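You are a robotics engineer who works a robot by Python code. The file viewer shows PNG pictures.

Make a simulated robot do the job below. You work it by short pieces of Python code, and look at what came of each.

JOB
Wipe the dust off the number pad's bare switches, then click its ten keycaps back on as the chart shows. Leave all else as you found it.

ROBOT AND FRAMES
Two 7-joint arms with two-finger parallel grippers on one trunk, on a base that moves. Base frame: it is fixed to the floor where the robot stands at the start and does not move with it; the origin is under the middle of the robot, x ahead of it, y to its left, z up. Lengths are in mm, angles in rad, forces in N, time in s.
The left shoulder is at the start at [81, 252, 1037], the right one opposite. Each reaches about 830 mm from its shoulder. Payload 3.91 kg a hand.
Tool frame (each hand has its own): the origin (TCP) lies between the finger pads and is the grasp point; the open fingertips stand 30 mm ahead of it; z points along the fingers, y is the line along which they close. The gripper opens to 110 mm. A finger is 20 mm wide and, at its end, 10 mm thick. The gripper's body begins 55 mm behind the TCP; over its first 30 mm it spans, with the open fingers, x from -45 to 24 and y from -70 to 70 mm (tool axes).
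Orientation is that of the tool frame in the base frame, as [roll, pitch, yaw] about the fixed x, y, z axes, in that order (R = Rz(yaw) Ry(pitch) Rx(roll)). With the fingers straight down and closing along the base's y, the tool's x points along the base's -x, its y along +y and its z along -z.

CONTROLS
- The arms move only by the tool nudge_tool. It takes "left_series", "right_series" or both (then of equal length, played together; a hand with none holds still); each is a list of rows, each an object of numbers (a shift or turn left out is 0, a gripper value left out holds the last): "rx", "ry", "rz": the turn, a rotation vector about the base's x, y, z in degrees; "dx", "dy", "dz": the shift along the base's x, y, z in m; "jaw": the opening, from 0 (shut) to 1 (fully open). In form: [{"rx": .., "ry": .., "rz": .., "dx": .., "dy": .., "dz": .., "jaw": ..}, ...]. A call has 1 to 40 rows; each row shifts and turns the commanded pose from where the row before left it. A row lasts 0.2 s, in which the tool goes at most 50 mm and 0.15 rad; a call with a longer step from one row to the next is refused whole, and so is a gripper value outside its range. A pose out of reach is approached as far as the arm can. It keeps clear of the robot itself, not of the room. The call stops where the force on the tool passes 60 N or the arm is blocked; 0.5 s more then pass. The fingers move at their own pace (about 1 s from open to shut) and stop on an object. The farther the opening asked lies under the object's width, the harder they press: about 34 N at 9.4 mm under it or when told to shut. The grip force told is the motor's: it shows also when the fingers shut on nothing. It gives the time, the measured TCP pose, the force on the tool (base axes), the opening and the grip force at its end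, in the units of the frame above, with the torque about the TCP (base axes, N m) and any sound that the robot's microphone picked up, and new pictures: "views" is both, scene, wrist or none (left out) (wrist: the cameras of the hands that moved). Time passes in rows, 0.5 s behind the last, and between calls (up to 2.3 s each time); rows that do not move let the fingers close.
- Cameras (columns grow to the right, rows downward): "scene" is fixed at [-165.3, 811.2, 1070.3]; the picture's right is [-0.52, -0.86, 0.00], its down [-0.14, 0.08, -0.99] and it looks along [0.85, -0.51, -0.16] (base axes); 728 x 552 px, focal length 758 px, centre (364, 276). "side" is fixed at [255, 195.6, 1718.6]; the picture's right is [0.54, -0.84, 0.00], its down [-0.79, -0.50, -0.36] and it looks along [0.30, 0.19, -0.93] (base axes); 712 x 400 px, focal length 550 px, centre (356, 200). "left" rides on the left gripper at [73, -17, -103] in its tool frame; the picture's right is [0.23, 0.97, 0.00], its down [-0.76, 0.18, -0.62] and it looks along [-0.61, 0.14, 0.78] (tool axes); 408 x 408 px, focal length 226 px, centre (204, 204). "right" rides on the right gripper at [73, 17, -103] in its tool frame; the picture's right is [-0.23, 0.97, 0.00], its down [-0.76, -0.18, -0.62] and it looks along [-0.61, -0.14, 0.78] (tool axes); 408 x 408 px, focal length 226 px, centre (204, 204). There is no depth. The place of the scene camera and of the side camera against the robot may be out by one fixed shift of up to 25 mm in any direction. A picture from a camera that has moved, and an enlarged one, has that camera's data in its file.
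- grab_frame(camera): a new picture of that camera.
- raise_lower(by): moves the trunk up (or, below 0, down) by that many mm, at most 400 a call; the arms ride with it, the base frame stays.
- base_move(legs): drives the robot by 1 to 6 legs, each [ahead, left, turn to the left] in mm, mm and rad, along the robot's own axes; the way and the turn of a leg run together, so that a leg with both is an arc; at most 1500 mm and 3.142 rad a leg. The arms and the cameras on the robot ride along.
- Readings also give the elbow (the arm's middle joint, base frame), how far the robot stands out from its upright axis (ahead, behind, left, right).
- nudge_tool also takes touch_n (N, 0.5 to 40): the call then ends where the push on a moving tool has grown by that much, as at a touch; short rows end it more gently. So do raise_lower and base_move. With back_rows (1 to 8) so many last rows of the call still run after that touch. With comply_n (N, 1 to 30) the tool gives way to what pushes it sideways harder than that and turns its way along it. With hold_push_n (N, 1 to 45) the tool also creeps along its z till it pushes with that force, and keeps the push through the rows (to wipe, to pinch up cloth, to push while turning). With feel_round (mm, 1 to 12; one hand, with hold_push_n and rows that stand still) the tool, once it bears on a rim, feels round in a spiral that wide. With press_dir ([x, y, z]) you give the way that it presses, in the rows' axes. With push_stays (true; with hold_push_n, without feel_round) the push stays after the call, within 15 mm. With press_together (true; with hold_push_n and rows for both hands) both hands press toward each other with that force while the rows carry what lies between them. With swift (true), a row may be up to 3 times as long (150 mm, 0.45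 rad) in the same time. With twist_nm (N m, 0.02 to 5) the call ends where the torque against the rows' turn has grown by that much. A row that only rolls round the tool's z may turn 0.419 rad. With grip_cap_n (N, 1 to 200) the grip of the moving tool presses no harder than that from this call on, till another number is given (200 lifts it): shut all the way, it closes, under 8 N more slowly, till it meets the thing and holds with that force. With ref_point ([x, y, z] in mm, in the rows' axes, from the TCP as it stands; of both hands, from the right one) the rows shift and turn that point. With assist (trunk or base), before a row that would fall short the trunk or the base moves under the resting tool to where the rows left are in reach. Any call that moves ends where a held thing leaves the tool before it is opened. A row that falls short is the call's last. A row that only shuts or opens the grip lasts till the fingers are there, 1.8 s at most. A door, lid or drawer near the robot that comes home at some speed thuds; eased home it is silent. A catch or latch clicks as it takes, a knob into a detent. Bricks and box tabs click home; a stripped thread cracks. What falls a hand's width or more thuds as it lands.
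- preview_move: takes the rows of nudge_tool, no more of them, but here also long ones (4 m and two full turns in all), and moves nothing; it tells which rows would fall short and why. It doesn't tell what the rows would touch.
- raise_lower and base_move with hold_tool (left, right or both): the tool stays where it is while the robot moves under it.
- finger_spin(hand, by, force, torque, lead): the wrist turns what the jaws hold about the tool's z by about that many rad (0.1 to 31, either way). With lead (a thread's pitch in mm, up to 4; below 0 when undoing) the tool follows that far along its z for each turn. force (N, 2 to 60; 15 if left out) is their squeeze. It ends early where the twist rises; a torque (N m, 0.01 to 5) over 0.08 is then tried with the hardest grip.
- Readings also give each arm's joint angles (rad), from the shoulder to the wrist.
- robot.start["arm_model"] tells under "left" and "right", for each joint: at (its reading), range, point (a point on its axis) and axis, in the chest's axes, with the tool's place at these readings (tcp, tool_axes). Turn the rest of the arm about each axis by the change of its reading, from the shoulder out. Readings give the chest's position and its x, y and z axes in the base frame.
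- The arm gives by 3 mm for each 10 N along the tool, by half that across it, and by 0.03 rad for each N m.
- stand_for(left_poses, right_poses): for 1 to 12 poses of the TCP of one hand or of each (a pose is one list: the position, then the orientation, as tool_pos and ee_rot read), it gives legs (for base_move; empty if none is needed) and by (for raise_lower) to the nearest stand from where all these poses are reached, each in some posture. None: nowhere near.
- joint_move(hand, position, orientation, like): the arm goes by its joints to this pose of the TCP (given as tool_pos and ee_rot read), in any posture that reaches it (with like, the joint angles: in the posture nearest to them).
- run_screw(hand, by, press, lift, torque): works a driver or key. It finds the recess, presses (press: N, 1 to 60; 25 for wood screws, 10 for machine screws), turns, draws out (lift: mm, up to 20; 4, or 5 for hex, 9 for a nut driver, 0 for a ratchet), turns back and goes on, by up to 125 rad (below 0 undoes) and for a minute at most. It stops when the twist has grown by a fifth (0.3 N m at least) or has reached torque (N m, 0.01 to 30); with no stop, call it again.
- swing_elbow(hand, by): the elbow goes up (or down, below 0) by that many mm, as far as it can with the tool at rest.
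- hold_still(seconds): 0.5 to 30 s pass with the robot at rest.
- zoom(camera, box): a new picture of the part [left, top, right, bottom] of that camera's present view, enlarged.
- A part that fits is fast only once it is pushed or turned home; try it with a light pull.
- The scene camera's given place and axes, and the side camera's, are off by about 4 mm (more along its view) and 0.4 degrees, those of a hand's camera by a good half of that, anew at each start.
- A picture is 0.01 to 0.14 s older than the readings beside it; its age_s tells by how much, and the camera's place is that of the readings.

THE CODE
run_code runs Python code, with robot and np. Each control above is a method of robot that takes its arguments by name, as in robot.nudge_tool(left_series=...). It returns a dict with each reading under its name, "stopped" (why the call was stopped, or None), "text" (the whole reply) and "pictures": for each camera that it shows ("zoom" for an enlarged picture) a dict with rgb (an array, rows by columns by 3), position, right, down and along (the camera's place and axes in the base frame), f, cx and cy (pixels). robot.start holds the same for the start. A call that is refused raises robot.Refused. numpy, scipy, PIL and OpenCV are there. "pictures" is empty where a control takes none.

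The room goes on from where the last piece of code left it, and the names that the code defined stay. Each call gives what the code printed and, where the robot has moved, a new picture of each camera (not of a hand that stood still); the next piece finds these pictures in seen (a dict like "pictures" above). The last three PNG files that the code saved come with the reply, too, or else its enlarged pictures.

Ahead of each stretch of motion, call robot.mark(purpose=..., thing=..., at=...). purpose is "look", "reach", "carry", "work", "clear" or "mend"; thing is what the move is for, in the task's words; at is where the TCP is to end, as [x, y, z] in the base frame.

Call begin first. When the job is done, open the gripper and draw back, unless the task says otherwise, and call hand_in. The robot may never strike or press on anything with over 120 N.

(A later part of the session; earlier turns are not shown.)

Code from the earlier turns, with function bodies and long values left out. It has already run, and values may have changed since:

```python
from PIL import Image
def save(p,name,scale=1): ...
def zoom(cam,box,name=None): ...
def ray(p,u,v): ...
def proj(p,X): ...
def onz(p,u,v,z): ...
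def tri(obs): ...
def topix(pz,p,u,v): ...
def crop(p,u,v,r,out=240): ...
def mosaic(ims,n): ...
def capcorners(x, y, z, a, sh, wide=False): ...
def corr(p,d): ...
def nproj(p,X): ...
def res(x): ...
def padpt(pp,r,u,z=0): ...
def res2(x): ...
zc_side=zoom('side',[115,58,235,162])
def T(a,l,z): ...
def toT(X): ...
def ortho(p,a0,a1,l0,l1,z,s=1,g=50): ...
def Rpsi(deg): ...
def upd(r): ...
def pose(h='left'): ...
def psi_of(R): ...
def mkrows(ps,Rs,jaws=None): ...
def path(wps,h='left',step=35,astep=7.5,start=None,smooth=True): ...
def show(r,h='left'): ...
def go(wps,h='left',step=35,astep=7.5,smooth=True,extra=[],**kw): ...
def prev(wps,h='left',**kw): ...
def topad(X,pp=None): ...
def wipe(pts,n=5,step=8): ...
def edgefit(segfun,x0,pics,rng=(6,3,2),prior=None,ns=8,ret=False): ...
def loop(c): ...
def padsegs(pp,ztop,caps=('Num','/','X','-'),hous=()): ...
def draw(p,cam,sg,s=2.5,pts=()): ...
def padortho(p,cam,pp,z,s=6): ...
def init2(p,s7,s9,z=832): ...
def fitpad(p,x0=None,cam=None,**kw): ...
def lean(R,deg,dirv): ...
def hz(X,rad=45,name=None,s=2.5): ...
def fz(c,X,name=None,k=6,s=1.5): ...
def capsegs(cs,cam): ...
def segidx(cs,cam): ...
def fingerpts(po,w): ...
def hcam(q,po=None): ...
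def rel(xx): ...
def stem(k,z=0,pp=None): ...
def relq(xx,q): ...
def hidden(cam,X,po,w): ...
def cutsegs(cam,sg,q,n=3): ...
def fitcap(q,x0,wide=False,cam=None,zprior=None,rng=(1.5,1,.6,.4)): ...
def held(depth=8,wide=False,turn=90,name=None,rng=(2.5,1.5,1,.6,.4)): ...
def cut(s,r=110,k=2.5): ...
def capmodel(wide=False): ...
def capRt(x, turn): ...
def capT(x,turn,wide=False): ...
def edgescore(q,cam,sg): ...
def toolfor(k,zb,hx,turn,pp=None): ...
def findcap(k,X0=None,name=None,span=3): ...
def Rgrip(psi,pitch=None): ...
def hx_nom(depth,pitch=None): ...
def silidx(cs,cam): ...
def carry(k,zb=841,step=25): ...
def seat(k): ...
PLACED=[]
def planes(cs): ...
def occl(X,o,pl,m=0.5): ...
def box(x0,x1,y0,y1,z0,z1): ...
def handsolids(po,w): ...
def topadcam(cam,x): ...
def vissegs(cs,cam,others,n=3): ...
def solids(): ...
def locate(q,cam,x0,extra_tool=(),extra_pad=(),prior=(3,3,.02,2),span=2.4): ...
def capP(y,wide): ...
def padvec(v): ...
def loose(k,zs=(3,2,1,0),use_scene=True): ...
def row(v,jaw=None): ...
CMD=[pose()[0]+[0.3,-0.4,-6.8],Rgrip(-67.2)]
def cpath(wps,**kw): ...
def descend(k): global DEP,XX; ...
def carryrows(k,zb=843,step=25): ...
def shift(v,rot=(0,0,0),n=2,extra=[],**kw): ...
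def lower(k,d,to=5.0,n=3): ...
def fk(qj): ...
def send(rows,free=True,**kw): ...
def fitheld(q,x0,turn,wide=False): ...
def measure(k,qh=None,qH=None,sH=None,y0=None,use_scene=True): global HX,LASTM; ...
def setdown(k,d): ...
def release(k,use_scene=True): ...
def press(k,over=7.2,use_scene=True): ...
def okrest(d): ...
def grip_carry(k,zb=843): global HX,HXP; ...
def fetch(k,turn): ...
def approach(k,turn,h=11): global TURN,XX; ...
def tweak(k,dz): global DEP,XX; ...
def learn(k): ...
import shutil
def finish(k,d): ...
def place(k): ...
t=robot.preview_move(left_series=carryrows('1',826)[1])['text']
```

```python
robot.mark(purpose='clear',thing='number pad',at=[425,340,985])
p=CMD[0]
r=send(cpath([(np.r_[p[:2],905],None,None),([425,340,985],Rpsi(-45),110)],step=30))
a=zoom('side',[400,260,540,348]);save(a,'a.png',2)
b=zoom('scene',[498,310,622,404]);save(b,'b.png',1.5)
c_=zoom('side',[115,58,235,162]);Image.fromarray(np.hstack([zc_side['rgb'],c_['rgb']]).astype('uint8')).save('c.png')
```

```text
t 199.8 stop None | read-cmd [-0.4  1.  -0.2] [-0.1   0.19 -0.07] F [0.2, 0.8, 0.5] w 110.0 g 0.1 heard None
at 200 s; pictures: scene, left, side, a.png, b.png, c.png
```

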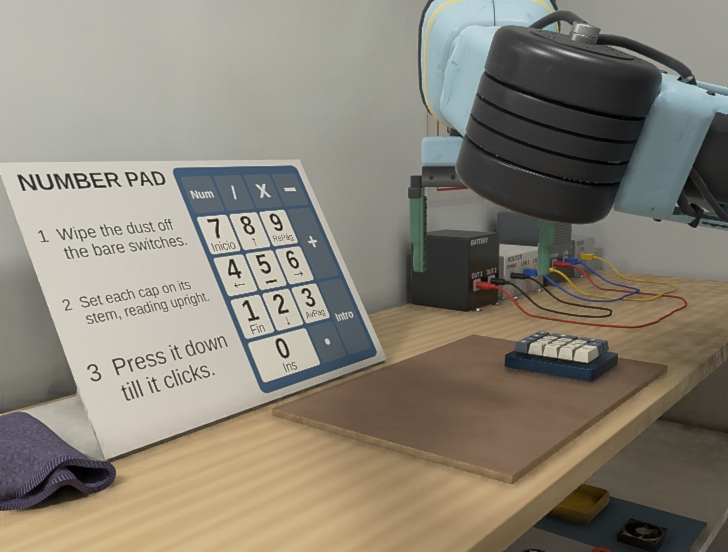

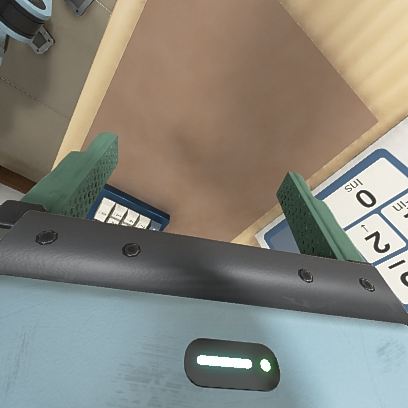

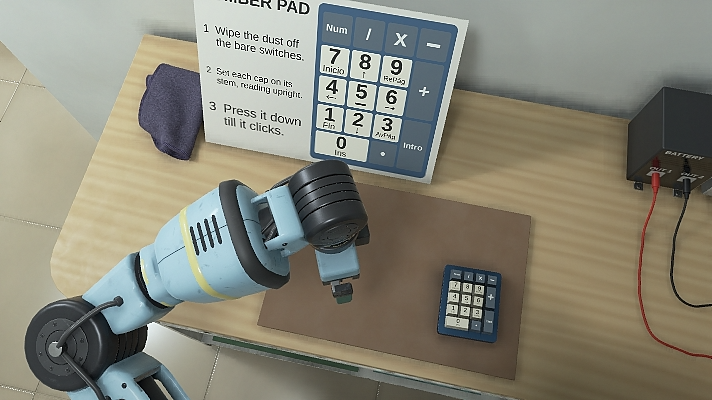

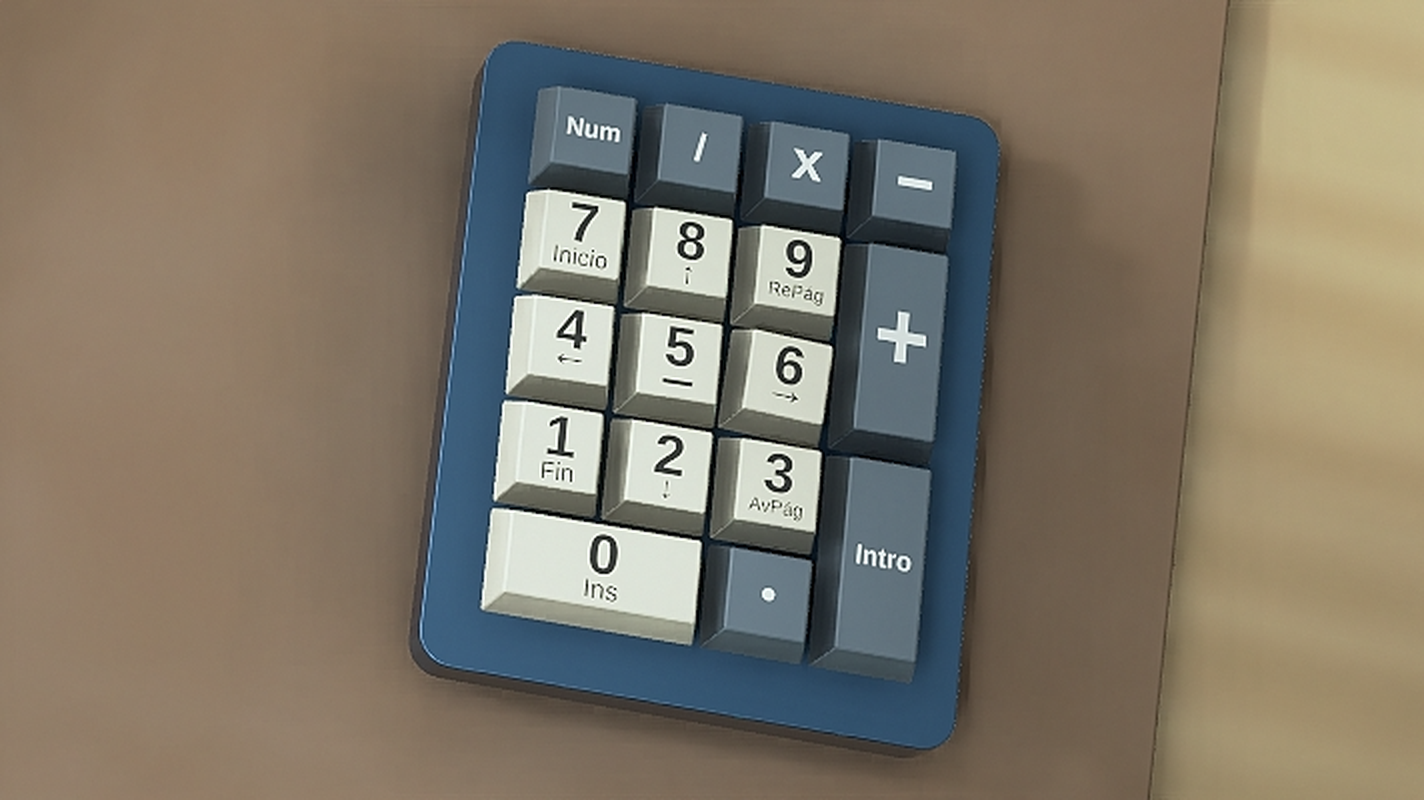

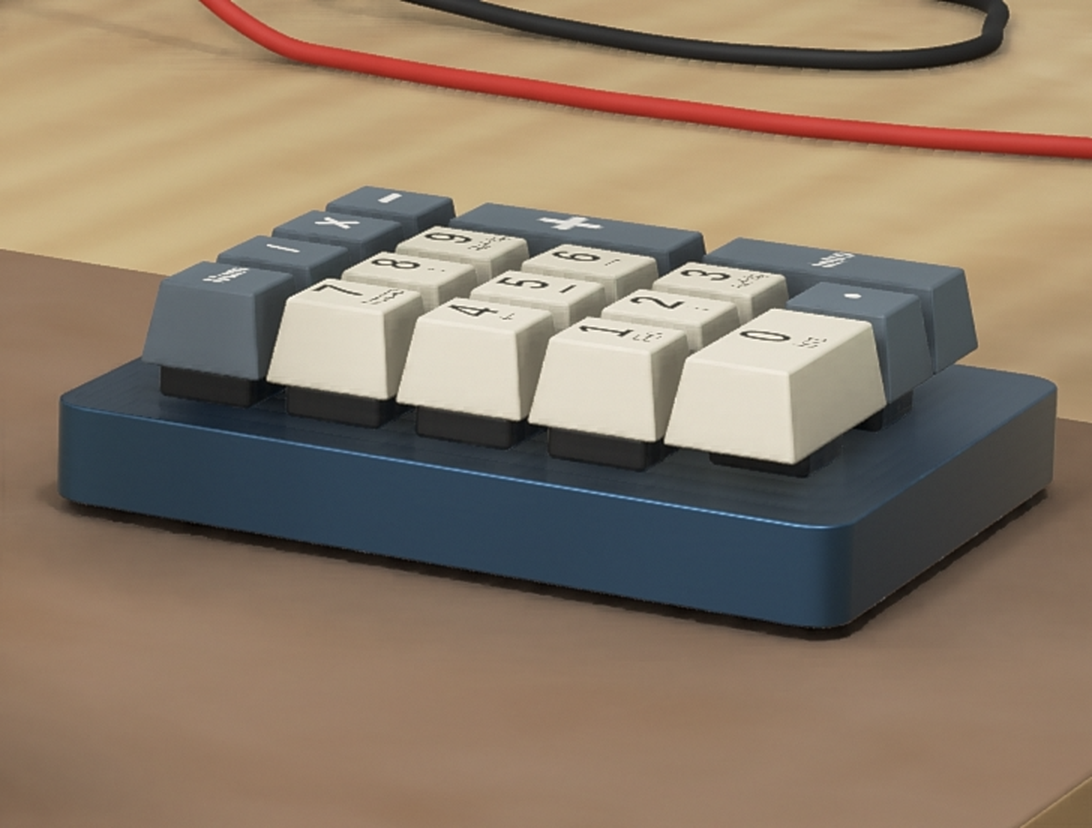

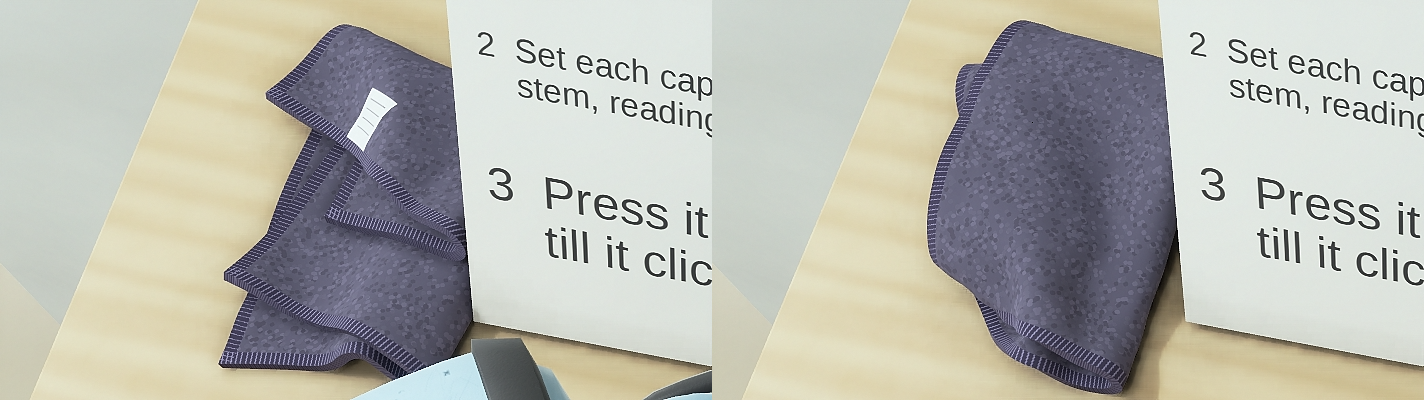

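Request:
hand_in()

```text
Handed in.
```

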